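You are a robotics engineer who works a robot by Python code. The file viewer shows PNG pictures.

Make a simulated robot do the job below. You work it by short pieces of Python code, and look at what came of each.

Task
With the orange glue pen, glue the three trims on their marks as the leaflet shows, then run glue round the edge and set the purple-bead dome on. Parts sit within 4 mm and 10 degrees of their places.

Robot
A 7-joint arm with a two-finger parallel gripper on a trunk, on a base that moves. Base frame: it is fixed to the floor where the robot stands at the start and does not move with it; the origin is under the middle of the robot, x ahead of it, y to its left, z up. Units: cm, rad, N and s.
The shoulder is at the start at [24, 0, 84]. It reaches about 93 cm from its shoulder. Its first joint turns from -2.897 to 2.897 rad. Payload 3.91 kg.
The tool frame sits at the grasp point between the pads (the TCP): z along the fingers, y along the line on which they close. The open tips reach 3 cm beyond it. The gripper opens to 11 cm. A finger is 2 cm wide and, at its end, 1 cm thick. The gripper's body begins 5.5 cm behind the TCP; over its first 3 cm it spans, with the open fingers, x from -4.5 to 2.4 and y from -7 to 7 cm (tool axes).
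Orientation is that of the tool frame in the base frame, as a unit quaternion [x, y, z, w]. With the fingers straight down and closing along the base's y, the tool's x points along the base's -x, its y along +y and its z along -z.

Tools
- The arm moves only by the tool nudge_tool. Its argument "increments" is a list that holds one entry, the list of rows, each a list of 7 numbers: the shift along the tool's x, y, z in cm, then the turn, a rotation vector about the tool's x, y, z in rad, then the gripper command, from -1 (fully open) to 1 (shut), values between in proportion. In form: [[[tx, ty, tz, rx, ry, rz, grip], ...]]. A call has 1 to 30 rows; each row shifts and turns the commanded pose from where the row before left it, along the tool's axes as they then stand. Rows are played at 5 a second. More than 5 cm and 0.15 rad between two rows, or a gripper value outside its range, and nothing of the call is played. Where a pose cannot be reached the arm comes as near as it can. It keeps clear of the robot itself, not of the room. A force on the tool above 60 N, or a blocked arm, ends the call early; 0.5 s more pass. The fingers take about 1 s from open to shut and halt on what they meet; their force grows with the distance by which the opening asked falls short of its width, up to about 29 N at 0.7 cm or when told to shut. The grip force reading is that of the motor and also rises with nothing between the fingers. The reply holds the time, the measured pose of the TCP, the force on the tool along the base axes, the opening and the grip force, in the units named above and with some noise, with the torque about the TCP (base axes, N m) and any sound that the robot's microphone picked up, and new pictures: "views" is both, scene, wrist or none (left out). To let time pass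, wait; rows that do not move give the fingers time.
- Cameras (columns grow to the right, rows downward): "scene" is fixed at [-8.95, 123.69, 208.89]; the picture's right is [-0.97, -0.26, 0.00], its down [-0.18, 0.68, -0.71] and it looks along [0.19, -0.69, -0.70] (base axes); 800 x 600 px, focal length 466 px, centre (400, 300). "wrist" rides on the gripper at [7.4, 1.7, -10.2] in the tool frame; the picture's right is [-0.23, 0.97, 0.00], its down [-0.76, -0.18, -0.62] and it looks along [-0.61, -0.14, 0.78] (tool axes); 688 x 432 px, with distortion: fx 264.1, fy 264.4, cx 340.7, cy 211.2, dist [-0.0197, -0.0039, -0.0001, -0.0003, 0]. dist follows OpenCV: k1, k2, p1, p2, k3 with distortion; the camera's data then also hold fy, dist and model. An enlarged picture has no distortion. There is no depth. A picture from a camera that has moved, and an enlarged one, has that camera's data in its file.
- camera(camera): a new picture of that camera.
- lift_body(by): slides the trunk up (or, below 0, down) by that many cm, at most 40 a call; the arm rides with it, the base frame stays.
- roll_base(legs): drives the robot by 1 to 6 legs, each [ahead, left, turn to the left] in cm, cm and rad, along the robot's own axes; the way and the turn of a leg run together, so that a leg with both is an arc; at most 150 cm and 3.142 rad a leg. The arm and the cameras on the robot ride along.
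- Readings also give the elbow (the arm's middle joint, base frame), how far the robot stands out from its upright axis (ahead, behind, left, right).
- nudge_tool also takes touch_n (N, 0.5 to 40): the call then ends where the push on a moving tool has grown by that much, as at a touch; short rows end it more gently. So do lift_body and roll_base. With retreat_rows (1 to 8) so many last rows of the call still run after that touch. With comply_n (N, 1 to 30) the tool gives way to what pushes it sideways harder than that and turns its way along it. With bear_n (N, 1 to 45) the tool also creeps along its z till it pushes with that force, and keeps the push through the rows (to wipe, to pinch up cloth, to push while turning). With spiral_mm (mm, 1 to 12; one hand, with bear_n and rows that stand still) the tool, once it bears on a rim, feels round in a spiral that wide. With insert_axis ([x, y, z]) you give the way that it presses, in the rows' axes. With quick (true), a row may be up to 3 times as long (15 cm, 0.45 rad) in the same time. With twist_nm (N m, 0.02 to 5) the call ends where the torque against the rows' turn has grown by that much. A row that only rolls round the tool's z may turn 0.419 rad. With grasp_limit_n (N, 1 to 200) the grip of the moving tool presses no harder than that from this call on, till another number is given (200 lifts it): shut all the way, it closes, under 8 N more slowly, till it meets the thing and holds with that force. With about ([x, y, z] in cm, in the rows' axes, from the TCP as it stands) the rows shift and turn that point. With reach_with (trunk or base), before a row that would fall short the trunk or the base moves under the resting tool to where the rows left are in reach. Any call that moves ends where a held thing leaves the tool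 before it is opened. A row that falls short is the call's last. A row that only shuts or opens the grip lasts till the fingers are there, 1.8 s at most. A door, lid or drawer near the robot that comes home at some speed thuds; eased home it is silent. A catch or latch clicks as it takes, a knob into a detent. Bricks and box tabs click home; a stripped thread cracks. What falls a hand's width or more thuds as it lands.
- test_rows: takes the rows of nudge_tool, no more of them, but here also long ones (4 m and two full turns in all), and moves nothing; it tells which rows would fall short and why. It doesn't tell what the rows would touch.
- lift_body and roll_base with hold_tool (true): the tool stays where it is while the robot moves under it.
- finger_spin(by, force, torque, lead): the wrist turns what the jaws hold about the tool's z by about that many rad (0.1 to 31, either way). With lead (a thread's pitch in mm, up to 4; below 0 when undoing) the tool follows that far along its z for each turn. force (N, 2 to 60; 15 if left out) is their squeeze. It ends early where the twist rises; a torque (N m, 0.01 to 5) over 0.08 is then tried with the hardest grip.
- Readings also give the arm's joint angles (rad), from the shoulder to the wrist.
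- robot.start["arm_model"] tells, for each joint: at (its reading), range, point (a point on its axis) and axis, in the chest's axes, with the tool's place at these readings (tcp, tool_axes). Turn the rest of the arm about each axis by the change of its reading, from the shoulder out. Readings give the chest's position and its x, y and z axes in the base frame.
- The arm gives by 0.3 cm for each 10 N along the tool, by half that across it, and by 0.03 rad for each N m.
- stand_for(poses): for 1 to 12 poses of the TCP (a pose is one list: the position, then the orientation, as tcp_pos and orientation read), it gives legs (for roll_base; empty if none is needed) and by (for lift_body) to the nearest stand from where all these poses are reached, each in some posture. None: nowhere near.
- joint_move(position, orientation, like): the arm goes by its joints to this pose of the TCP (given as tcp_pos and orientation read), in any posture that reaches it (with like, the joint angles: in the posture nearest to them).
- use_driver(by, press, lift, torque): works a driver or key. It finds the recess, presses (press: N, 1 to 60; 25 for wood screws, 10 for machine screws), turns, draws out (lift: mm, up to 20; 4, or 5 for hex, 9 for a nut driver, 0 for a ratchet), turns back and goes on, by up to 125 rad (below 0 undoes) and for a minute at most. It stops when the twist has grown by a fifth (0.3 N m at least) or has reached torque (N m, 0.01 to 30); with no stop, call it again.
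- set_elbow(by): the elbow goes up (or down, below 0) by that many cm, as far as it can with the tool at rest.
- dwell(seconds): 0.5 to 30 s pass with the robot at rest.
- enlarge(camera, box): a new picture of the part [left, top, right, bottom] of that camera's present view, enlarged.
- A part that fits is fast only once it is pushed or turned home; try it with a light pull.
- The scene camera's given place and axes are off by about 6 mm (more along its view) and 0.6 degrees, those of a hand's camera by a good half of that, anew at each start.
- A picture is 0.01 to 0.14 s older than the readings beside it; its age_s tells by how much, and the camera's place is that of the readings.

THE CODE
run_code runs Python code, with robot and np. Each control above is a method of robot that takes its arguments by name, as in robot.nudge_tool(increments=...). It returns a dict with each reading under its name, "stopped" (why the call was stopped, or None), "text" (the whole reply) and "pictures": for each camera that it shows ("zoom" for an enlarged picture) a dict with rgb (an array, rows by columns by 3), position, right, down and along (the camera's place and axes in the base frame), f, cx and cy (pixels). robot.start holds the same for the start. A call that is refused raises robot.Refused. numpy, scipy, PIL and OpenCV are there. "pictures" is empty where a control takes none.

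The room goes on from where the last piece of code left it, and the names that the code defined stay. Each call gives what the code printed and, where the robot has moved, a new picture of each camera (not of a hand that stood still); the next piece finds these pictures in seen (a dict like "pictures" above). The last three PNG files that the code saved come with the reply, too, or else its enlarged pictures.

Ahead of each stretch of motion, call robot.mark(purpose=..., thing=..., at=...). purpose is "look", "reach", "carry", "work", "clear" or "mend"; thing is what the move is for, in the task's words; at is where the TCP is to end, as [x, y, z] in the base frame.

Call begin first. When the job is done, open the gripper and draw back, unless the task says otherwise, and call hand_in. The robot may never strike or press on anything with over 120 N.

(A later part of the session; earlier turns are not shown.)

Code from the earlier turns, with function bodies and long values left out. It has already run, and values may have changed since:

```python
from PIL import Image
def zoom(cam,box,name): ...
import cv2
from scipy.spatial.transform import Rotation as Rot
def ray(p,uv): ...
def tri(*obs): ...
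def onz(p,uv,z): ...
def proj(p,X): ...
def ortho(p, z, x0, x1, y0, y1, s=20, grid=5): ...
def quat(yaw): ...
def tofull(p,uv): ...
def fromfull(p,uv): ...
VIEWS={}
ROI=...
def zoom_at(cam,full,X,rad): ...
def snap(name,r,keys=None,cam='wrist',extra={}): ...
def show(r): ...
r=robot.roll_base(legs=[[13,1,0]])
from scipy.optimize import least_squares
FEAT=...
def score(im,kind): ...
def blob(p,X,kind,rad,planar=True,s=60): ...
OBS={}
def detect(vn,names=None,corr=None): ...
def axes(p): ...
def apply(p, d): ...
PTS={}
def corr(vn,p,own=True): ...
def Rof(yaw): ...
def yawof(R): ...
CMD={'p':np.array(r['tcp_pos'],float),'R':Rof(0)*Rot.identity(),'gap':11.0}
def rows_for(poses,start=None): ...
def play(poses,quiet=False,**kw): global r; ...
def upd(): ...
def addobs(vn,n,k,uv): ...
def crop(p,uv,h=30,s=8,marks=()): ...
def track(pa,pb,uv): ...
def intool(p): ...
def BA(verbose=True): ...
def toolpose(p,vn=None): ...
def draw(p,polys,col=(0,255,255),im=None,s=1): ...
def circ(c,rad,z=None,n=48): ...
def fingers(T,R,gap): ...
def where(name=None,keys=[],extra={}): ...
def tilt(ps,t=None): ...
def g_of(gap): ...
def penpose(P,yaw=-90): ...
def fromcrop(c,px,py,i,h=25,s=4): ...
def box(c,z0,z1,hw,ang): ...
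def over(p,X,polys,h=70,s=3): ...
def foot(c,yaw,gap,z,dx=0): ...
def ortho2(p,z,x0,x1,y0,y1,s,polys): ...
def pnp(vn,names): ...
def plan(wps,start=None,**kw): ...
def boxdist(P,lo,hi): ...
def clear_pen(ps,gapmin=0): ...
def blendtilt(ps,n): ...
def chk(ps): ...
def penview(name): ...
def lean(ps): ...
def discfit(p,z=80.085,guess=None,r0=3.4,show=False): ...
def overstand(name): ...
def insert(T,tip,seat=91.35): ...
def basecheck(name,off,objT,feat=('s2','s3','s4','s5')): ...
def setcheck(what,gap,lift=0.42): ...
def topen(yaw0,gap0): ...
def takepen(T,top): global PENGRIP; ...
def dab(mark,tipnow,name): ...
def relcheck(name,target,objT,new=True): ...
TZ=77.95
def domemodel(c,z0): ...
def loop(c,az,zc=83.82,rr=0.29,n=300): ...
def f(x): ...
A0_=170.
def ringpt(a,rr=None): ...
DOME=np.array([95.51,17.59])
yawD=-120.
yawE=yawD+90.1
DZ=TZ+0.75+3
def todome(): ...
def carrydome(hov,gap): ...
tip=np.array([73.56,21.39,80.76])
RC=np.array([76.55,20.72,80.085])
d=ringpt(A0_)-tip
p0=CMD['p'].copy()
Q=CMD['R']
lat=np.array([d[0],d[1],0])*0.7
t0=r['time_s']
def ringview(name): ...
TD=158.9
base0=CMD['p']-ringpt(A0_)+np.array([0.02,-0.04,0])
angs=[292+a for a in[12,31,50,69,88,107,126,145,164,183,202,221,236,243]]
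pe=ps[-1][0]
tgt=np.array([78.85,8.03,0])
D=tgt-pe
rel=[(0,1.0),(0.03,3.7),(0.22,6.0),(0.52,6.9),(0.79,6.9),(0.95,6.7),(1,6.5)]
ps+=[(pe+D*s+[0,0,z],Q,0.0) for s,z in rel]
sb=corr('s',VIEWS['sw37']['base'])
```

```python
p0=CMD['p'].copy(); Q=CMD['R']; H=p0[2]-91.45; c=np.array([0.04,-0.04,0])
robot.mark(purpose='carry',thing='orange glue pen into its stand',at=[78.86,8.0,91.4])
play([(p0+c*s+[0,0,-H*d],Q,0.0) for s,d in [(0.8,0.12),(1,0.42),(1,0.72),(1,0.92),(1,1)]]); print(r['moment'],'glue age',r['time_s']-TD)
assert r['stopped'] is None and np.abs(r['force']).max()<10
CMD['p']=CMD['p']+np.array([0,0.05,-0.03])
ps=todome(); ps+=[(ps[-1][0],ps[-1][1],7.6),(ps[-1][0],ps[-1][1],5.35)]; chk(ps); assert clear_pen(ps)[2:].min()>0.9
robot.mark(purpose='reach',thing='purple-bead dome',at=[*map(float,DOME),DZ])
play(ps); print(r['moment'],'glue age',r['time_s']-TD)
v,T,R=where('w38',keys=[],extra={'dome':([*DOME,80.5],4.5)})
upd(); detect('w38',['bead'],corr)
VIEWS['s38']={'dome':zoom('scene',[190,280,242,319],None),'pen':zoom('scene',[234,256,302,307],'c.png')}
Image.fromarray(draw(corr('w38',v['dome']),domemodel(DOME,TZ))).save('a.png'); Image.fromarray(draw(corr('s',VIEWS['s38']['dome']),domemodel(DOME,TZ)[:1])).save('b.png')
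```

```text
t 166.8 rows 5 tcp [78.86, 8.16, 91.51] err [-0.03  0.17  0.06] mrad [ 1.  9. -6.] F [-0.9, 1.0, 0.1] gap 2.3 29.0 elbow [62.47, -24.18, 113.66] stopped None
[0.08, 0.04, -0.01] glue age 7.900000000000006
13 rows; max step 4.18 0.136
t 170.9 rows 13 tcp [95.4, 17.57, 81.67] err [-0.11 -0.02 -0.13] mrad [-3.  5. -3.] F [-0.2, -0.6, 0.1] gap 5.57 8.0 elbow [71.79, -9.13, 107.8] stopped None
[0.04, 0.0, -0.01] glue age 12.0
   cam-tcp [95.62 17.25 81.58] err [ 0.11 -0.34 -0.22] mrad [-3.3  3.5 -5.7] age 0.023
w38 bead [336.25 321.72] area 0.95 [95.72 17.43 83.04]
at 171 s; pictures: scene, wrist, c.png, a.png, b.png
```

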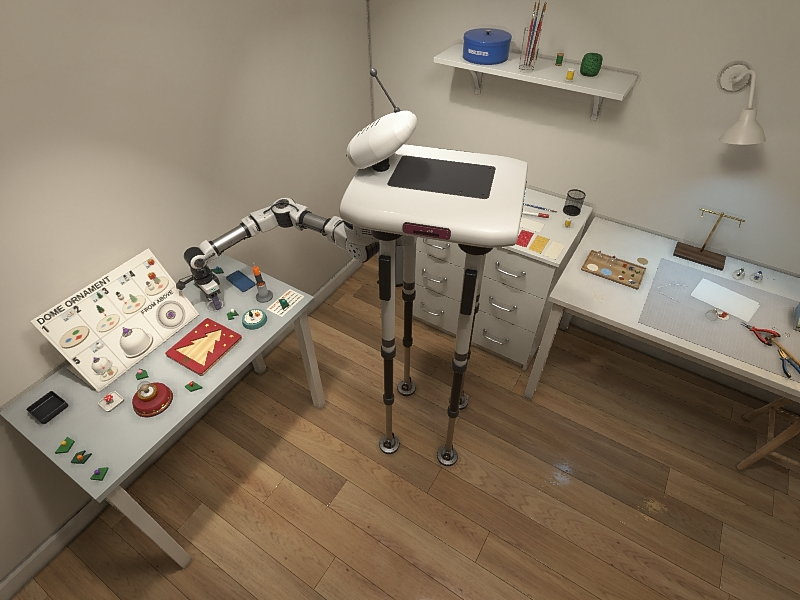

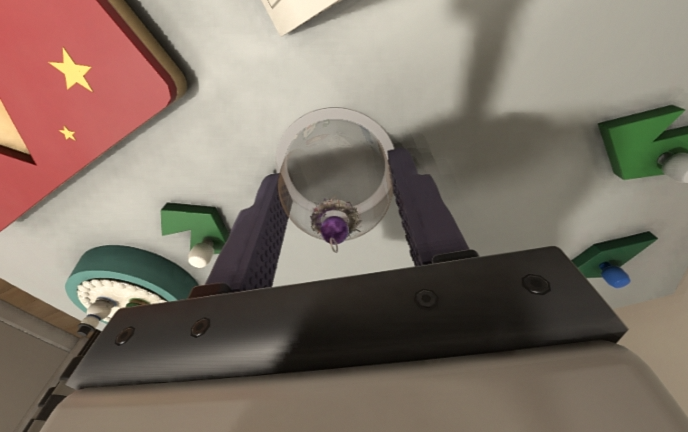

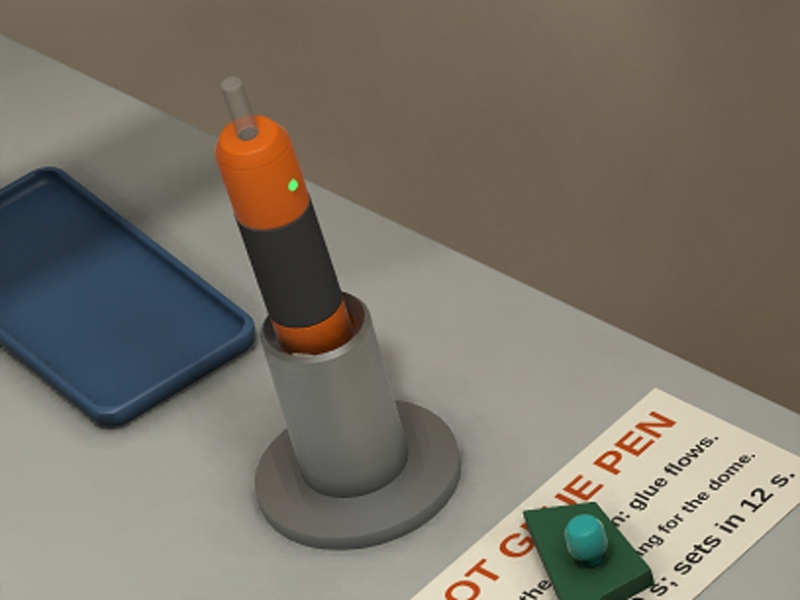

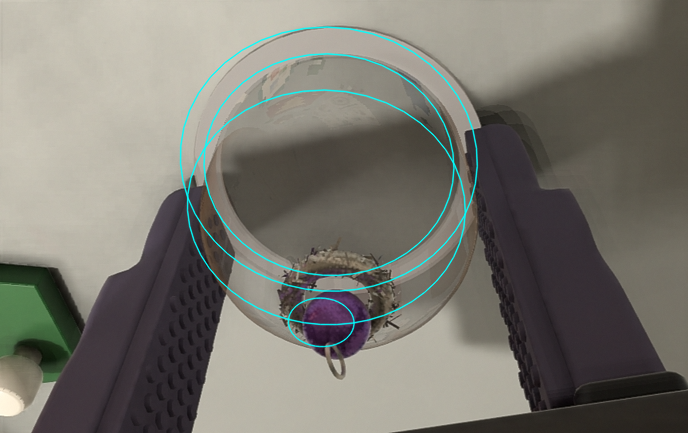

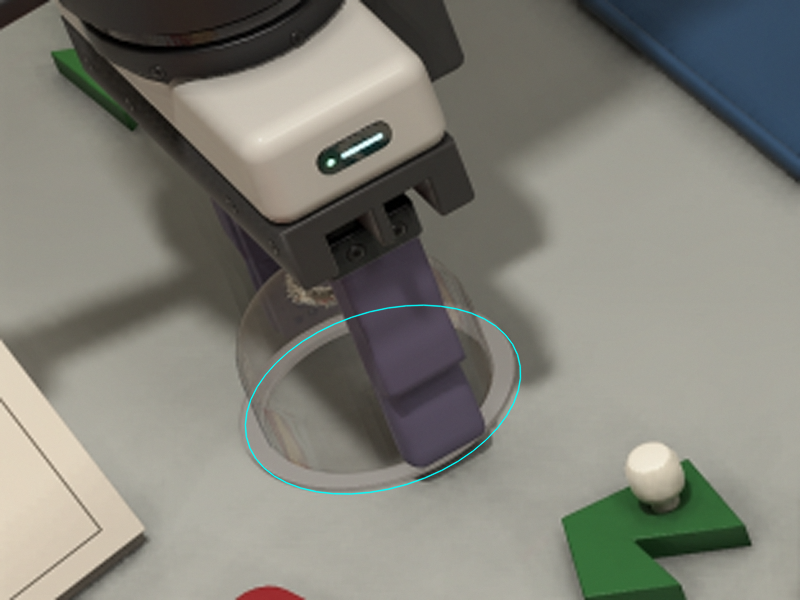

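```python
v=VIEWS['w38']
v['stars']=zoom_at('wrist',v['full'],*ROI['stars']); detect('w38',['s2','s3'],corr)
T,R=pnp('w38',['s2','s3']); print(T,T-CMD['p'])
pd=corr('w38',v['dome']); bw=onz(pd,OBS['w38','bead'][1],83.04)
fl=np.array([onz(pd,uv,TZ+0.12)[:2] for uv in[(197,130),(222,76),(270,38),(338,26),(400,38),(450,74),(480,125)]]); so=least_squares(lambda x:np.linalg.norm(fl-x,axis=1)-3.4,DOME); print('bead',bw,'flange',so.x,so.fun)
objT=R.inv().apply(np.array([*(bw[:2]+so.x)/2,TZ])-T); print('dome foot in tool',objT); objT[1]*=0.3
beadT=R.inv().apply(bw-T); bead_uv=proj(intool(v['full']),beadT)
CMD['p']=CMD['p']+np.array([-0.02,-0.08,-0.12])
sb=corr('s',VIEWS['sw37']['base']); DCN=np.array([76.54,20.72,80.085])
print('tree shift since s33',track(VIEWS['s33']['base'],VIEWS['sw37']['base'],(333,215))-(333,215))
hov=DCN+[0,0,1.7]-Rof(yawE).apply(objT); p0=CMD['p'].copy()
ps=lean(plan([(p0+[-0.3,0,7.4],yawD+20,5.35,3.0,22),([hov[0]+0.1,hov[1],89.4],yawE-10,5.35,1.8,24),(hov,yawE,5.35,0,12)],amax=55,wmax=42.5))
chk(ps); print(clear_pen(ps))
for p_,Q_,g in ps: print(p_+Q_.apply(objT),round(yawof(Q_)))
assert clear_pen(ps).min()>1.5 and len(ps)<=14 and abs(objT[0])<0.6
robot.mark(purpose='carry',thing='purple-bead dome onto the base',at=[float(x) for x in hov-[0,0,1.7]])
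play(ps); print('glue age',r['time_s']-TD)
v,T,R=where('w39',keys=['stars','stars2'],extra={'dome':(DCN+[0,0,3],5),'cardz':(PTS['cardTL'],1)})
FEAT['bead2']=(list(T+R.apply(beadT)),'dome','p',1.6)
detect('w39',['s1','s2','s3','s4','s5','s6','bead2'],corr); print(proj(corr('w39',v['cardz']),PTS['cardTL']))
Image.fromarray(np.vstack([v['dome']['rgb'],v['cardz']['rgb']])).save('a.png'); zoom('scene',[230,296,278,332],'b.png');
```

```text
w38 s2 [131.98 119.82] area 1.21 [91.79 28.55 79.6 ]
w38 s3 [126.76 209.82] area 0.29 [88.68 27.97 79.59]
[95.64 17.31 81.58] [ 0.13 -0.28 -0.22]
bead [95.74 17.49 83.04] flange [95.71 17.49] [-0.07 -0.    0.05  0.01  0.01 -0.03 -0.04]
dome foot in tool [ 0.2  -0.02  3.63]
tree shift since s33 [-0.15 -0.18]
13 rows; max step 2.68 0.139
[10.34  9.71  9.28  8.12  6.5   5.07  3.98  3.36  3.07  3.06  3.38  3.46
  3.14]
[95.55 17.69 79.01] -117
[95.42 17.7  81.68] -110
[94.93 17.77 84.19] -102
[93.36 18.03 85.35] -94
[91.01 18.42 85.52] -86
[88.55 18.83 85.56] -78
[86.09 19.23 85.6 ] -70
[83.63 19.63 85.65] -62
[81.18 20.03 85.69] -55
[78.72 20.43 85.73] -47
[76.86 20.72 84.99] -39
[76.58 20.73 82.75] -32
[76.55 20.73 81.78] -30
t 174.0 rows 13 tcp [76.87, 20.8, 85.63] err [0.16 0.17 0.21] mrad [-6.  2. -2.] F [0.3, -0.8, 0.8] gap 5.58 7.6 elbow [69.57, -14.2, 109.97] stopped None
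glue age 15.099999999999994
   cam-tcp [76.88 20.73 85.47] err [0.17 0.1  0.05] mrad [-5.9  4.3 -1. ] age 0.039
w39 s1 [511.22 217.88] area 0.54 [93.73 32.7  79.6 ]
w39 s2 [332.53 249.75] area 1.13 [91.6  28.72 79.6 ]
w39 s3 [271.23 197.65] area 0.24 [88.54 28.12 79.59]
w39 s4 [313.4  286.46] area 0.24 [82.98 31.29 79.59]
w39 s5 [270.85 194.36] area 0.68 [80.08 31.26 79.59]
w39 bead2 [332.8  353.39] area 0.95 [76.72 20.82 86.93]
[303.53 254.15]
at 174 s; pictures: scene, wrist, a.png, b.png
```

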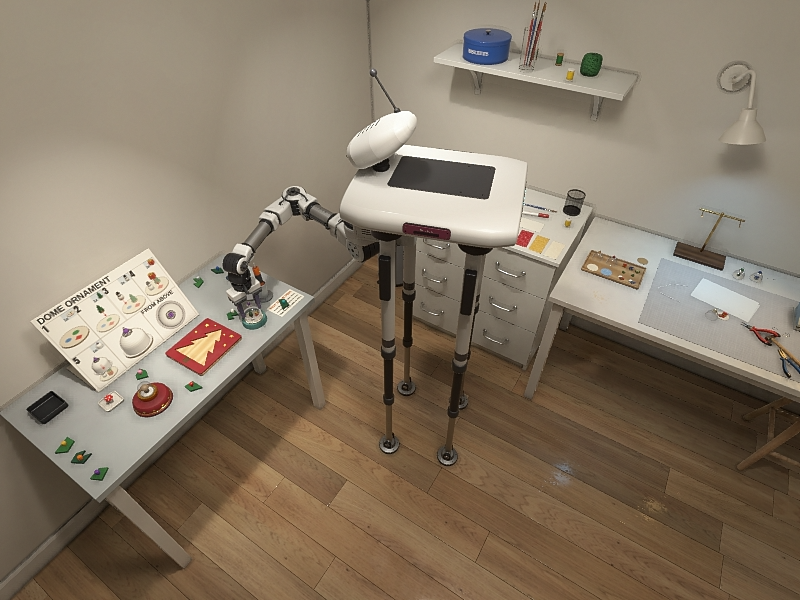

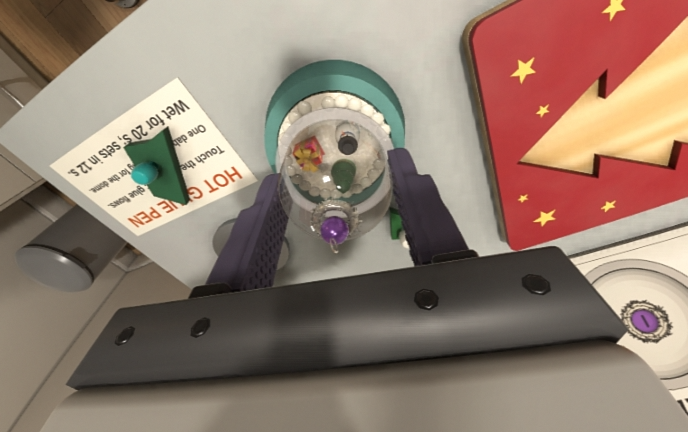

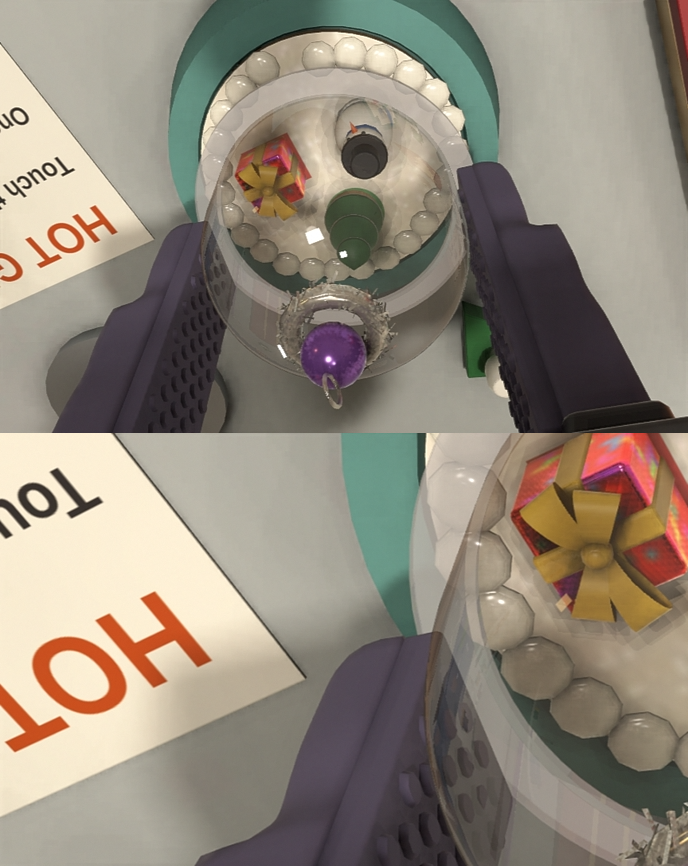

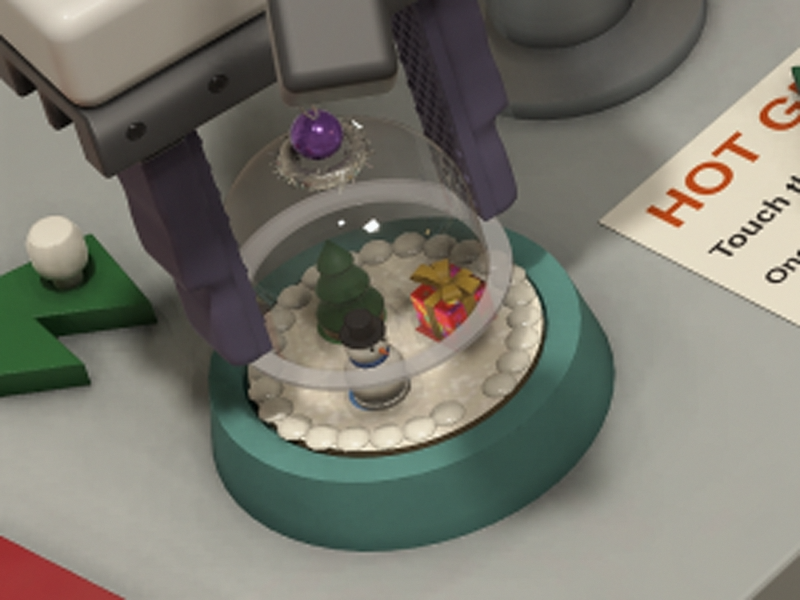

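```python
addobs('w39','cardTL','cardz',(305,679.5-433)); FE=['s1','s2','s3','s4','s5','cardTL']
T,R=pnp('w39',FE); footw=T+R.apply(objT); print(T,T-CMD['p'],'foot',footw,'bead',onz(corr('w39',VIEWS['w39']['dome']),OBS['w39','bead2'][1],footw[2]+5.09))
pd=corr('w39',VIEWS['w39']['dome']); ed=np.array([onz(pd,uv,80.085)[:2] for uv in[(240,65),(270,45),(300,34.5),(335,32),(370,36),(405,51),(432,72)]]); so=least_squares(lambda x:np.linalg.norm(ed-x,axis=1)-3.41,DCN[:2]); print('disc',so.x,so.fun)
d=DCN-footw; print('move',d); assert np.abs(d[:2]).max()<0.45 and -2.2<d[2]<-1.3
p0=CMD['p'].copy();Q=CMD['R']
play([(p0+[d[0]*a,d[1]*a,b],Q,5.35) for a,b in[(0.65,d[2]*0.27),(0.8,d[2]*0.62),(0.8,d[2]+0.35)]]); print('glue age',r['time_s']-TD)
def domecheck(name):
    import io,contextlib
    v,T,R=where(name,keys=['stars','stars2'],extra={'dome':(DCN+[0,0,2],5),'cardz':(PTS['cardTL'],1)})
    FEAT['bead2']=(list(T+R.apply(beadT)),'dome','p',1.6)
    with contextlib.redirect_stdout(io.StringIO()): detect(name,FE[:5]+['bead2'],corr)
    T,R=pnp(name,FE[:5]); g=proj(corr(name,v['cardz']),PTS['cardTL'])
    c=cv2.cornerSubPix(cv2.cvtColor(v['cardz']['rgb'],cv2.COLOR_RGB2GRAY),np.float32([[g]]),(14,14),(-1,-1),(3,40,0.01))[0,0]; print('   card corner',g,c)
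    if np.linalg.norm(c-g)<16: addobs(name,'cardTL','cardz',c); T,R=pnp(name,FE)
    footw=T+R.apply(objT); print('T',T,'foot',footw,'move',DCN-footw); return DCN-footw,T
d,T=domecheck('w40'); assert np.abs(d[:2]).max()<0.3 and -0.6<d[2]<0.05
p0=CMD['p'].copy(); k=0.6
robot.mark(purpose='work',thing='press the dome into the glue',at=[float(x) for x in T+d])
ps=[(p0+[d[0]*k,d[1]*k,d[2]*0.6],Q,5.35),(p0+[d[0]*k,d[1]*k,d[2]-0.05],Q,5.35),(p0+[d[0]*k,d[1]*k,d[2]-0.14],Q,5.35)]; ps+=[ps[-1]]
play(ps); print('glue age',r['time_s']-TD,r['moment'])
d,T=domecheck('w41')
Image.fromarray(np.vstack([VIEWS['w40']['dome']['rgb'],VIEWS['w41']['dome']['rgb']])).save('a.png'); zoom('scene',[232,298,276,331],'b.png');
```

```text
[76.94 20.64 85.53] [0.23 0.02 0.11] foot [76.77 20.73 81.9 ] bead [76.78 20.74 86.99]
disc [76.56 20.78] [ 0.02  0.   -0.   -0.03 -0.    0.    0.02]
move [-0.23 -0.01 -1.81]
t 175.0 rows 3 tcp [76.59, 20.7, 83.96] err [0.06 0.08 0.  ] mrad [-6.  4. -2.] F [-0.5, -0.6, -0.9] gap 5.58 7.7 elbow [69.73, -14.46, 109.42] stopped None
glue age 16.099999999999994
   cam-tcp [76.61 20.73 84.06] err [0.08 0.11 0.11] mrad [-7.8  4.3 -3.3] age 0.023
   card corner [298.05 253.28] [297.09 259.75]
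T [76.67 20.67 83.97] foot [76.5  20.75 80.33] move [ 0.04 -0.03 -0.25]
t 175.9 rows 4 tcp [76.61, 20.71, 83.85] err [0.05 0.11 0.28] mrad [-6.  4. -2.] F [-0.3, -0.4, 3.0] gap 5.58 7.1 elbow [69.76, -14.3, 109.1] stopped None
glue age 17.0 [-0.04, 0.01, -0.03]
   cam-tcp [76.67 20.86 83.83] err [0.12 0.25 0.26] mrad [-4.8  4.6 -3.7] age 0.023
   card corner [304.95 249.83] [306.48 254.98]
T [76.67 20.67 83.71] foot [76.49 20.76 80.08] move [ 0.05 -0.04  0.  ]
at 176 s; pictures: scene, wrist, a.png, b.png
```

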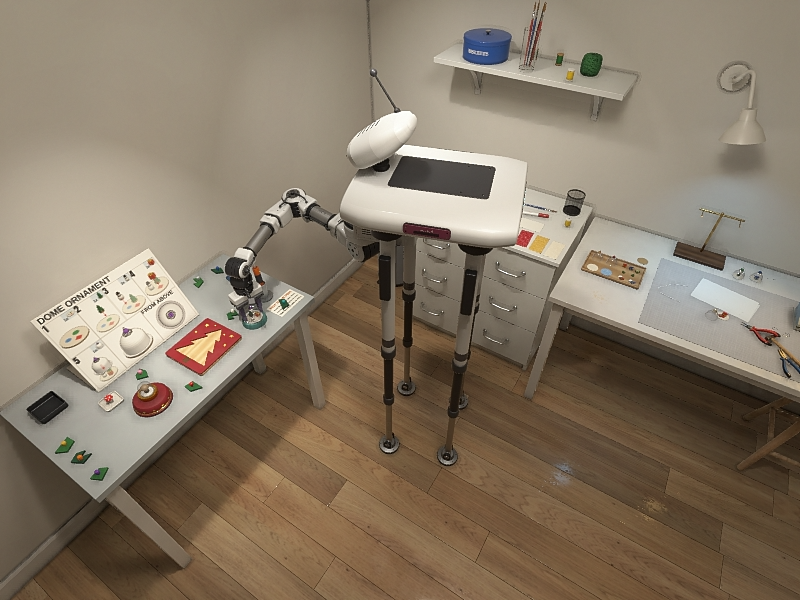

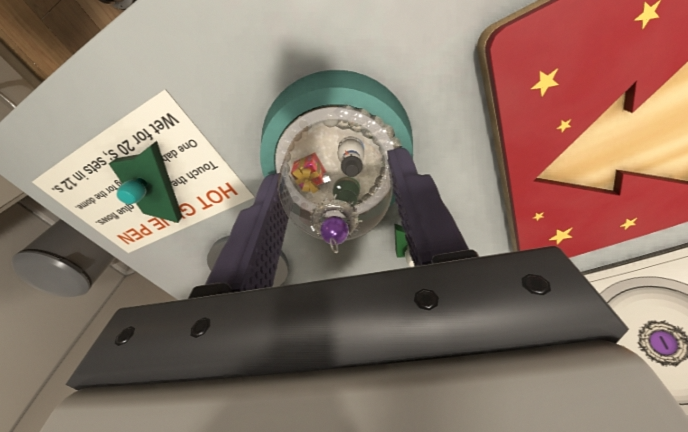

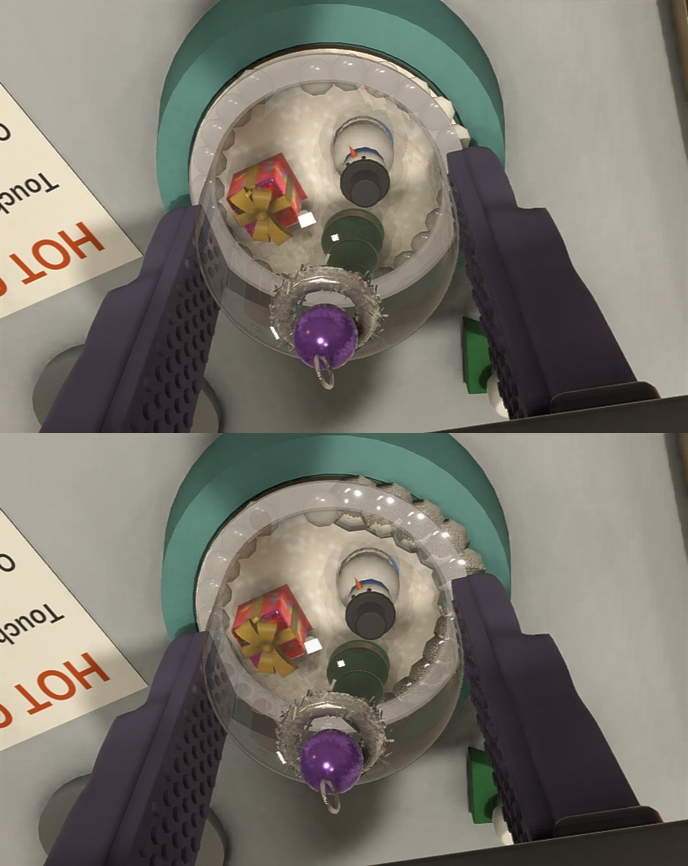

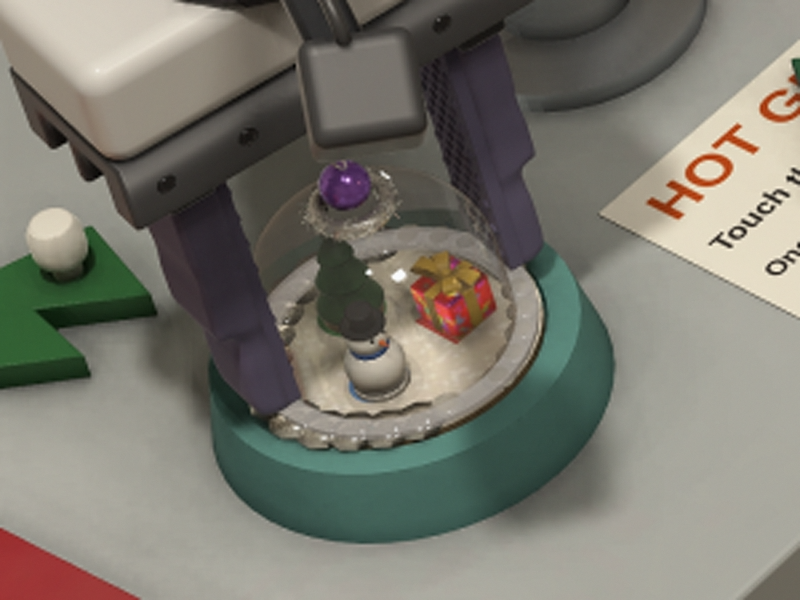

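```python
a=robot.enlarge(camera='wrist',box=[272,98,402,180])['pictures']['zoom']; b_=robot.enlarge(camera='wrist',box=[272,150,402,232])['pictures']['zoom']
Image.fromarray(np.vstack([a['rgb'],b_['rgb']])).resize((1032,1299),Image.LANCZOS).save('a.png')
p=corr('w41',robot.enlarge(camera='wrist',box=[232,98,442,230])['pictures']['zoom'])
s_=zoom('scene',[240,304,270,327],'c.png')
Image.fromarray(np.hstack([ortho(p,80.15,72.3,80.8,16.5,25,s=80,grid=0),ortho(corr('s',s_),80.15,72.3,80.8,16.5,25,s=80,grid=0)])).save('b.png')
print(r['text'])
```

```text
time_s: 175.9
tcp_pos: [76.61, 20.71, 83.85]
orientation: [0.259, 0.966, -0.002, 0.0]
force: [-0.3, -0.4, 3.0]
moment: [-0.04, 0.01, -0.03]
finger_gap: 5.58
finger_force: 7.1
joint angles: [0.538, 1.628, -1.698, 2.019, -1.574, 1.435, -1.136]
elbow: [69.76, -14.3, 109.1]
joints allow a turn about the tool's z of: [4.189, -1.745]
trunk travel left (down, up): [-59.4, 8.8]
robot x, y, heading: [13.07, 0.96, 0.006]
stands out: [68.4, 34.0, 34.0, 34.0]
chest position: [26.99, 0.97, 107.69]
chest axes: [[1.0, 0.0022, 0.0002], [-0.0022, 1.0, 0.0001], [-0.0002, -0.0001, 1.0]]
at 176 s; pictures: a.png, c.png, b.png
```

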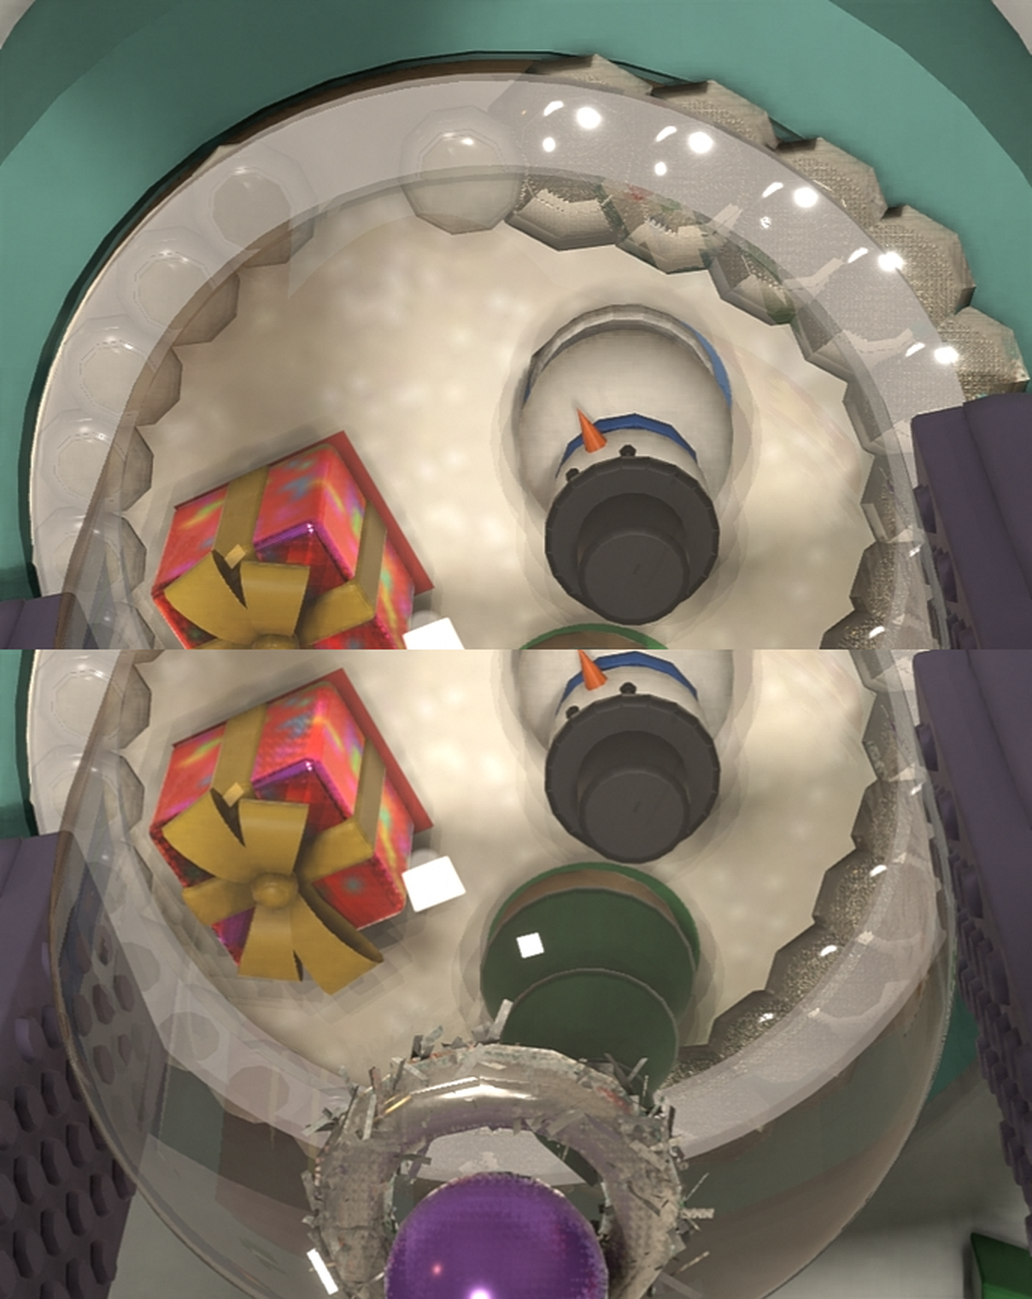

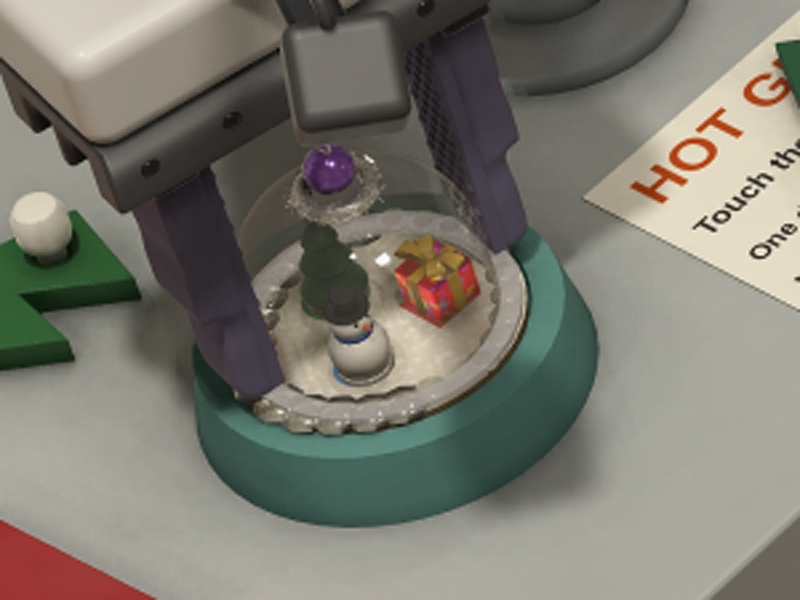

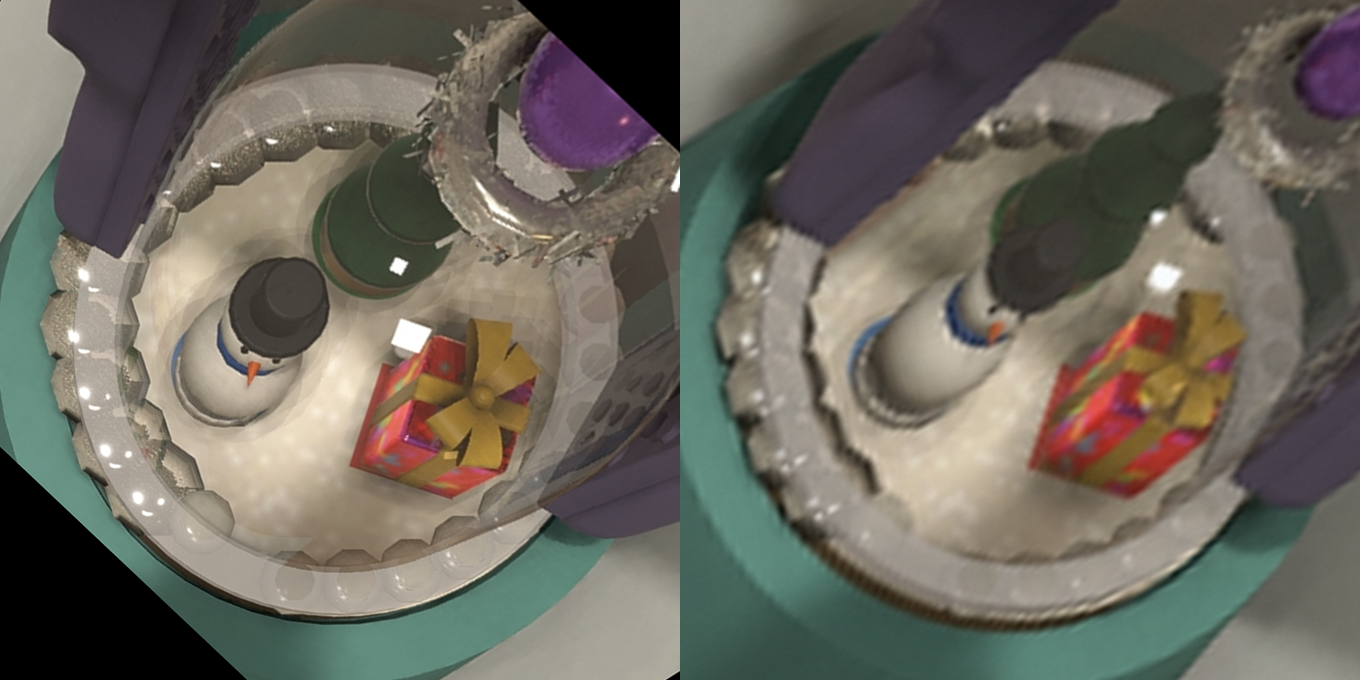

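```python
p0=CMD['p'].copy();Q=CMD['R']; dR=Rot.from_rotvec([0.005,-0.005,0]); foot=p0+Q.apply(objT); Q2=dR*Q; p1=foot-Q2.apply(objT)+[0,0,-0.1]
play([(p1,Q2,5.35),(p1,Q2,5.35),(p1,Q2,5.35)]); print('glue age',r['time_s']-TD,r['moment'],r.get('mean force'))
def rimview():
    a=robot.enlarge(camera='wrist',box=[272,98,402,180])['pictures']['zoom']; b_=robot.enlarge(camera='wrist',box=[272,150,402,232])['pictures']['zoom']
    Image.fromarray(np.vstack([a['rgb'],b_['rgb']])).resize((1032,1299),Image.LANCZOS).save('a.png'); zoom('scene',[240,304,270,327],'c.png')
rimview()
```

```text
t 176.6 rows 3 tcp [76.58, 20.69, 83.81] err [0.04 0.11 0.34] mrad [-3.  1. -6.] F [1.5, -0.7, 6.0] gap 5.58 7.3 elbow [69.65, -14.47, 109.1] stopped None
glue age 17.69999999999999 [-0.01, -0.01, -0.01] [0.8, 0.41, 6.95]
at 177 s; pictures: scene, wrist, a.png, c.png
```

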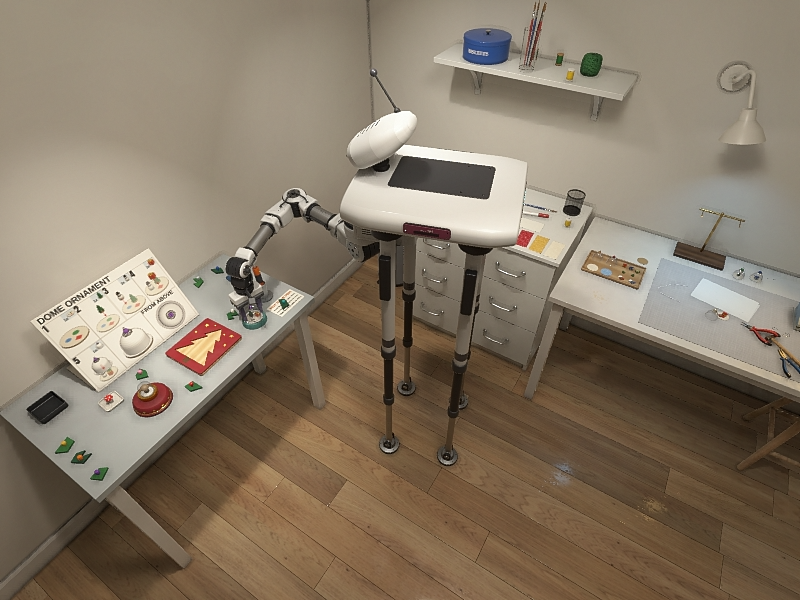

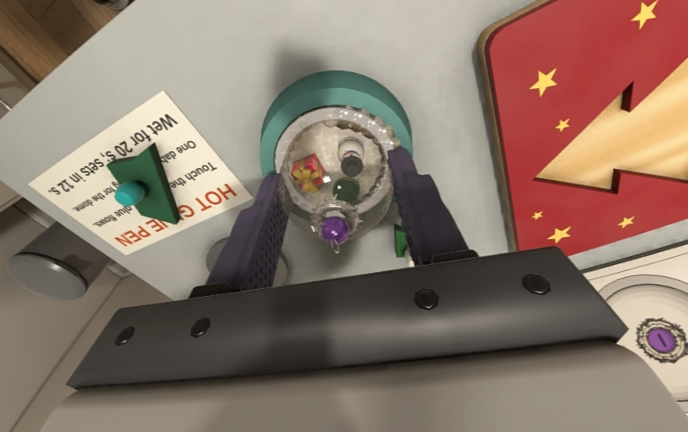

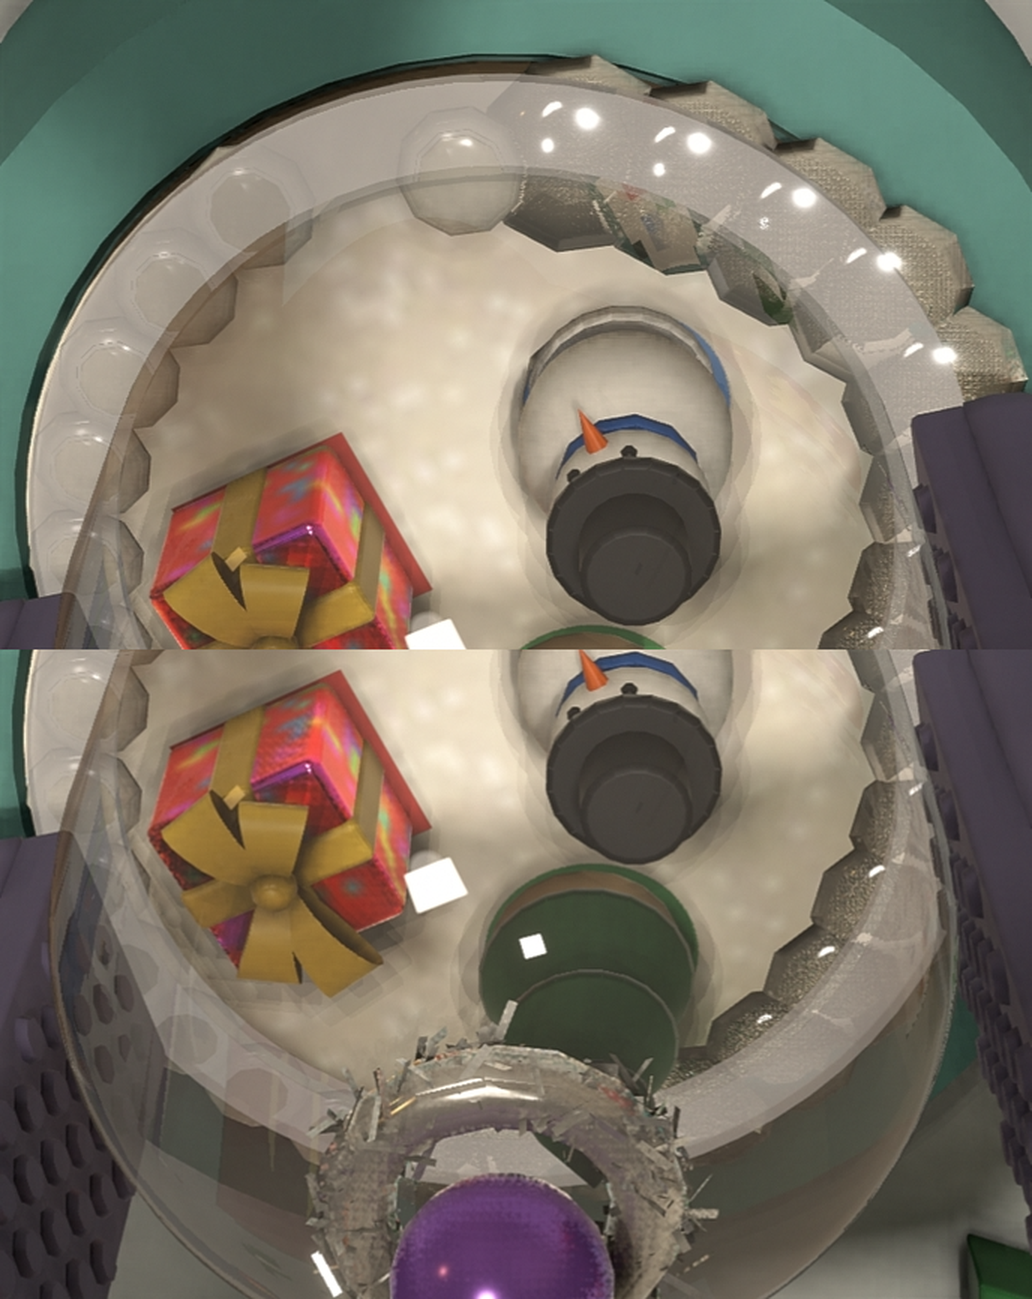

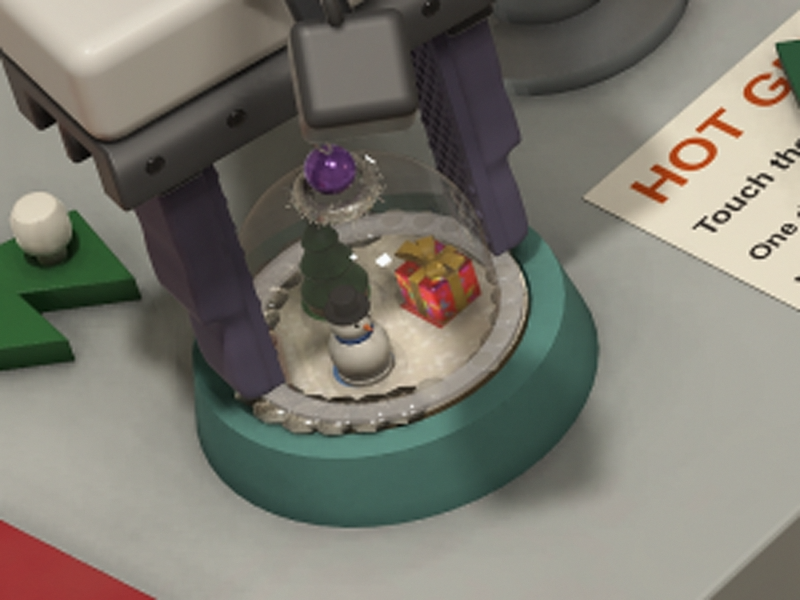

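```python
drop=np.array([78.7,8.95,84.6])
ims=[]
for nm,k in[('s5','stand'),('s6','pen'),('s7','pen'),('sw18','pen'),('sw37','pen')]:
    p=corr('s',VIEWS[nm][k]); c=proj(p,drop); h=int(p['f']/9320*40); im=crop(p,c,h=h,s=6); im=cv2.resize(im,(300,300)); ims.append(im)
    g=p['rgb'][int(c[1])-h:int(c[1])+h,int(c[0])-h:int(c[0])+h].reshape(-1,3).astype(float); o=np.argsort(-g.sum(1))[:max(12,h)]; print(nm,g[o].mean(0),np.median(g,0))
Image.fromarray(np.hstack(ims)).save('a.png')
now=corr('s',zoom('scene',[240,304,270,327],None)); bef=corr('s',VIEWS['sw37']['base'])
def polar(p,z=80.15,c=(76.53,20.73)):
    A,Rr=np.meshgrid(np.radians(np.arange(100,500,0.25)),np.arange(4.0,2.0,-0.012)); P=np.stack([c[0]+Rr*np.cos(A),c[1]+Rr*np.sin(A),np.full_like(A,z)],-1); uv=proj(p,P).astype(np.float32)
    im=cv2.remap(p['rgb'],uv[...,0],uv[...,1],cv2.INTER_CUBIC).copy()
    for a in range(120,500,30): cv2.putText(im,str(a%360),((a-100)*4,12),0,0.45,(255,255,0),1); cv2.line(im,((a-100)*4,0),((a-100)*4,22),(255,255,0),1)
    return im
wn=corr('w41',robot.enlarge(camera='wrist',box=[232,98,442,230])['pictures']['zoom'])
Image.fromarray(np.vstack([polar(bef),polar(now),polar(corr('w39',VIEWS['w39']['dome'])),polar(corr('w40',VIEWS['w40']['dome'])),polar(wn)])).save('b.png')
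```

```text
s5 [192.75 183.28 162.72] [96. 96. 90.]
s6 [161.12 152.24 134.12] [93. 94. 87.]
s7 [208.91 199.27 178.82] [105. 106.  99.]
sw18 [209.91 199.78 178.44] [106. 106.  99.]
sw37 [209.75 199.66 177.78] [106. 106.  99.]
at 177 s; pictures: a.png, b.png
```

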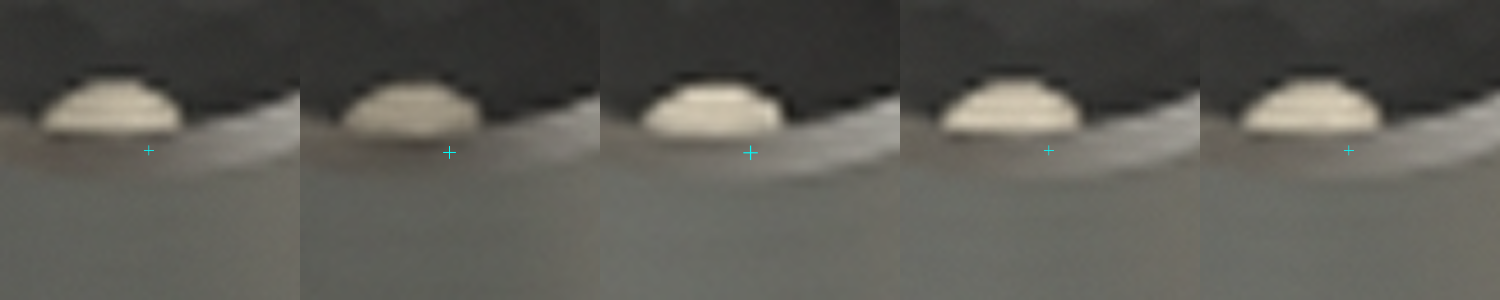

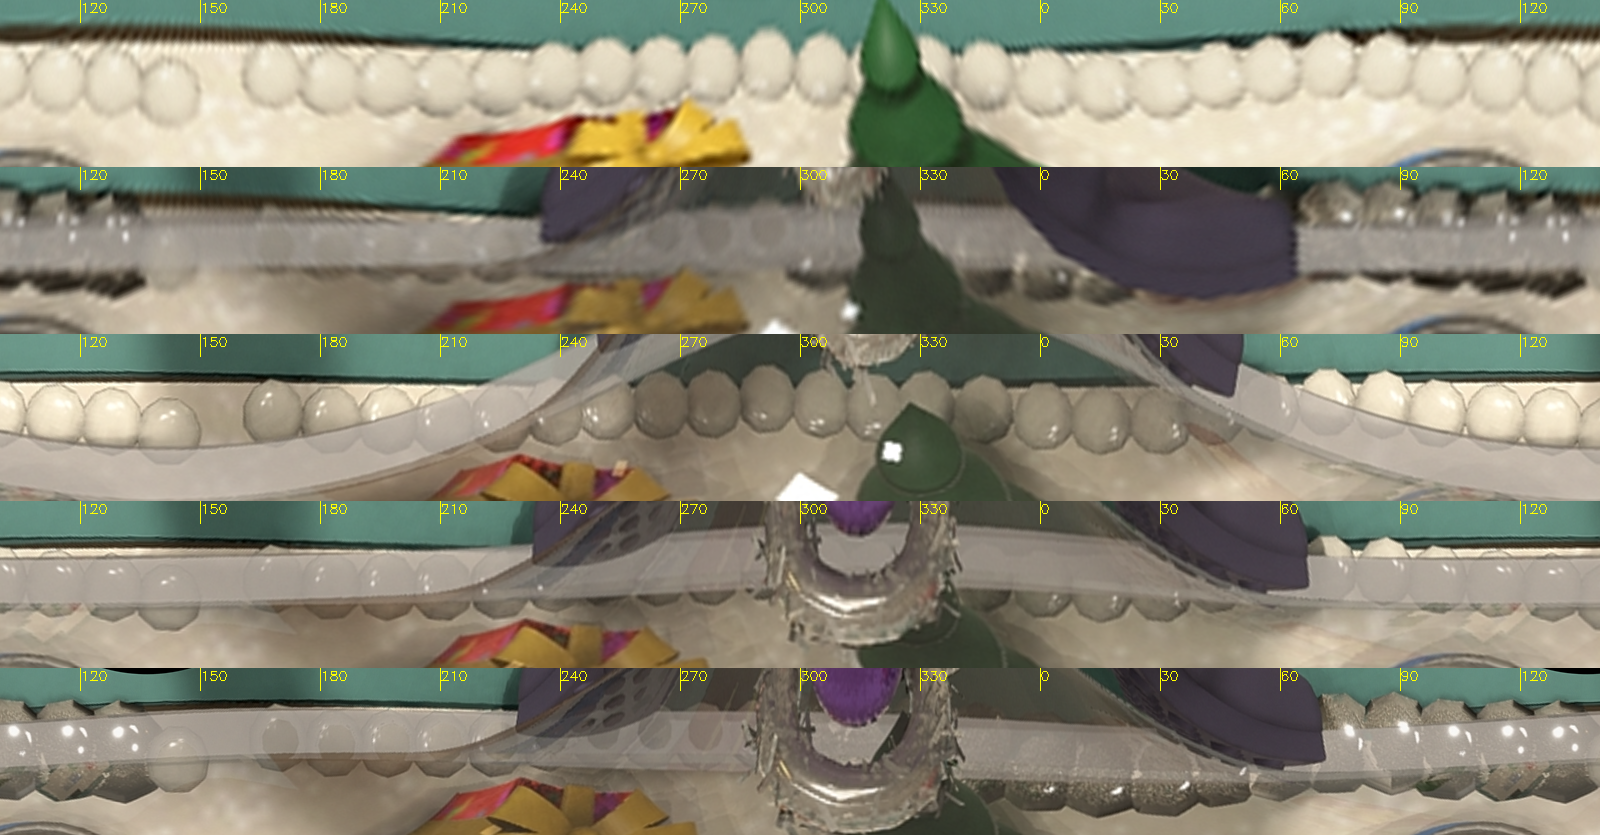

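```python
q=robot.dwell(seconds=1.5); print(q['time_s']-TD,q.get('mean force'))
w1_=robot.enlarge(camera='wrist',box=[272,98,402,180])['pictures']['zoom']
q=robot.dwell(seconds=5.5); print(q['time_s']-TD,q.get('mean force'))
w2_=robot.enlarge(camera='wrist',box=[272,98,402,180])['pictures']['zoom']
Image.fromarray(np.vstack([w1_['rgb'],w2_['rgb']])).resize((1032,1299),Image.LANCZOS).save('a.png')
```

```text
19.19999999999999 [0.51, -0.13, 6.25]
24.69999999999999 [0.21, 0.07, 6.22]
at 184 s; pictures: scene, wrist, a.png
```

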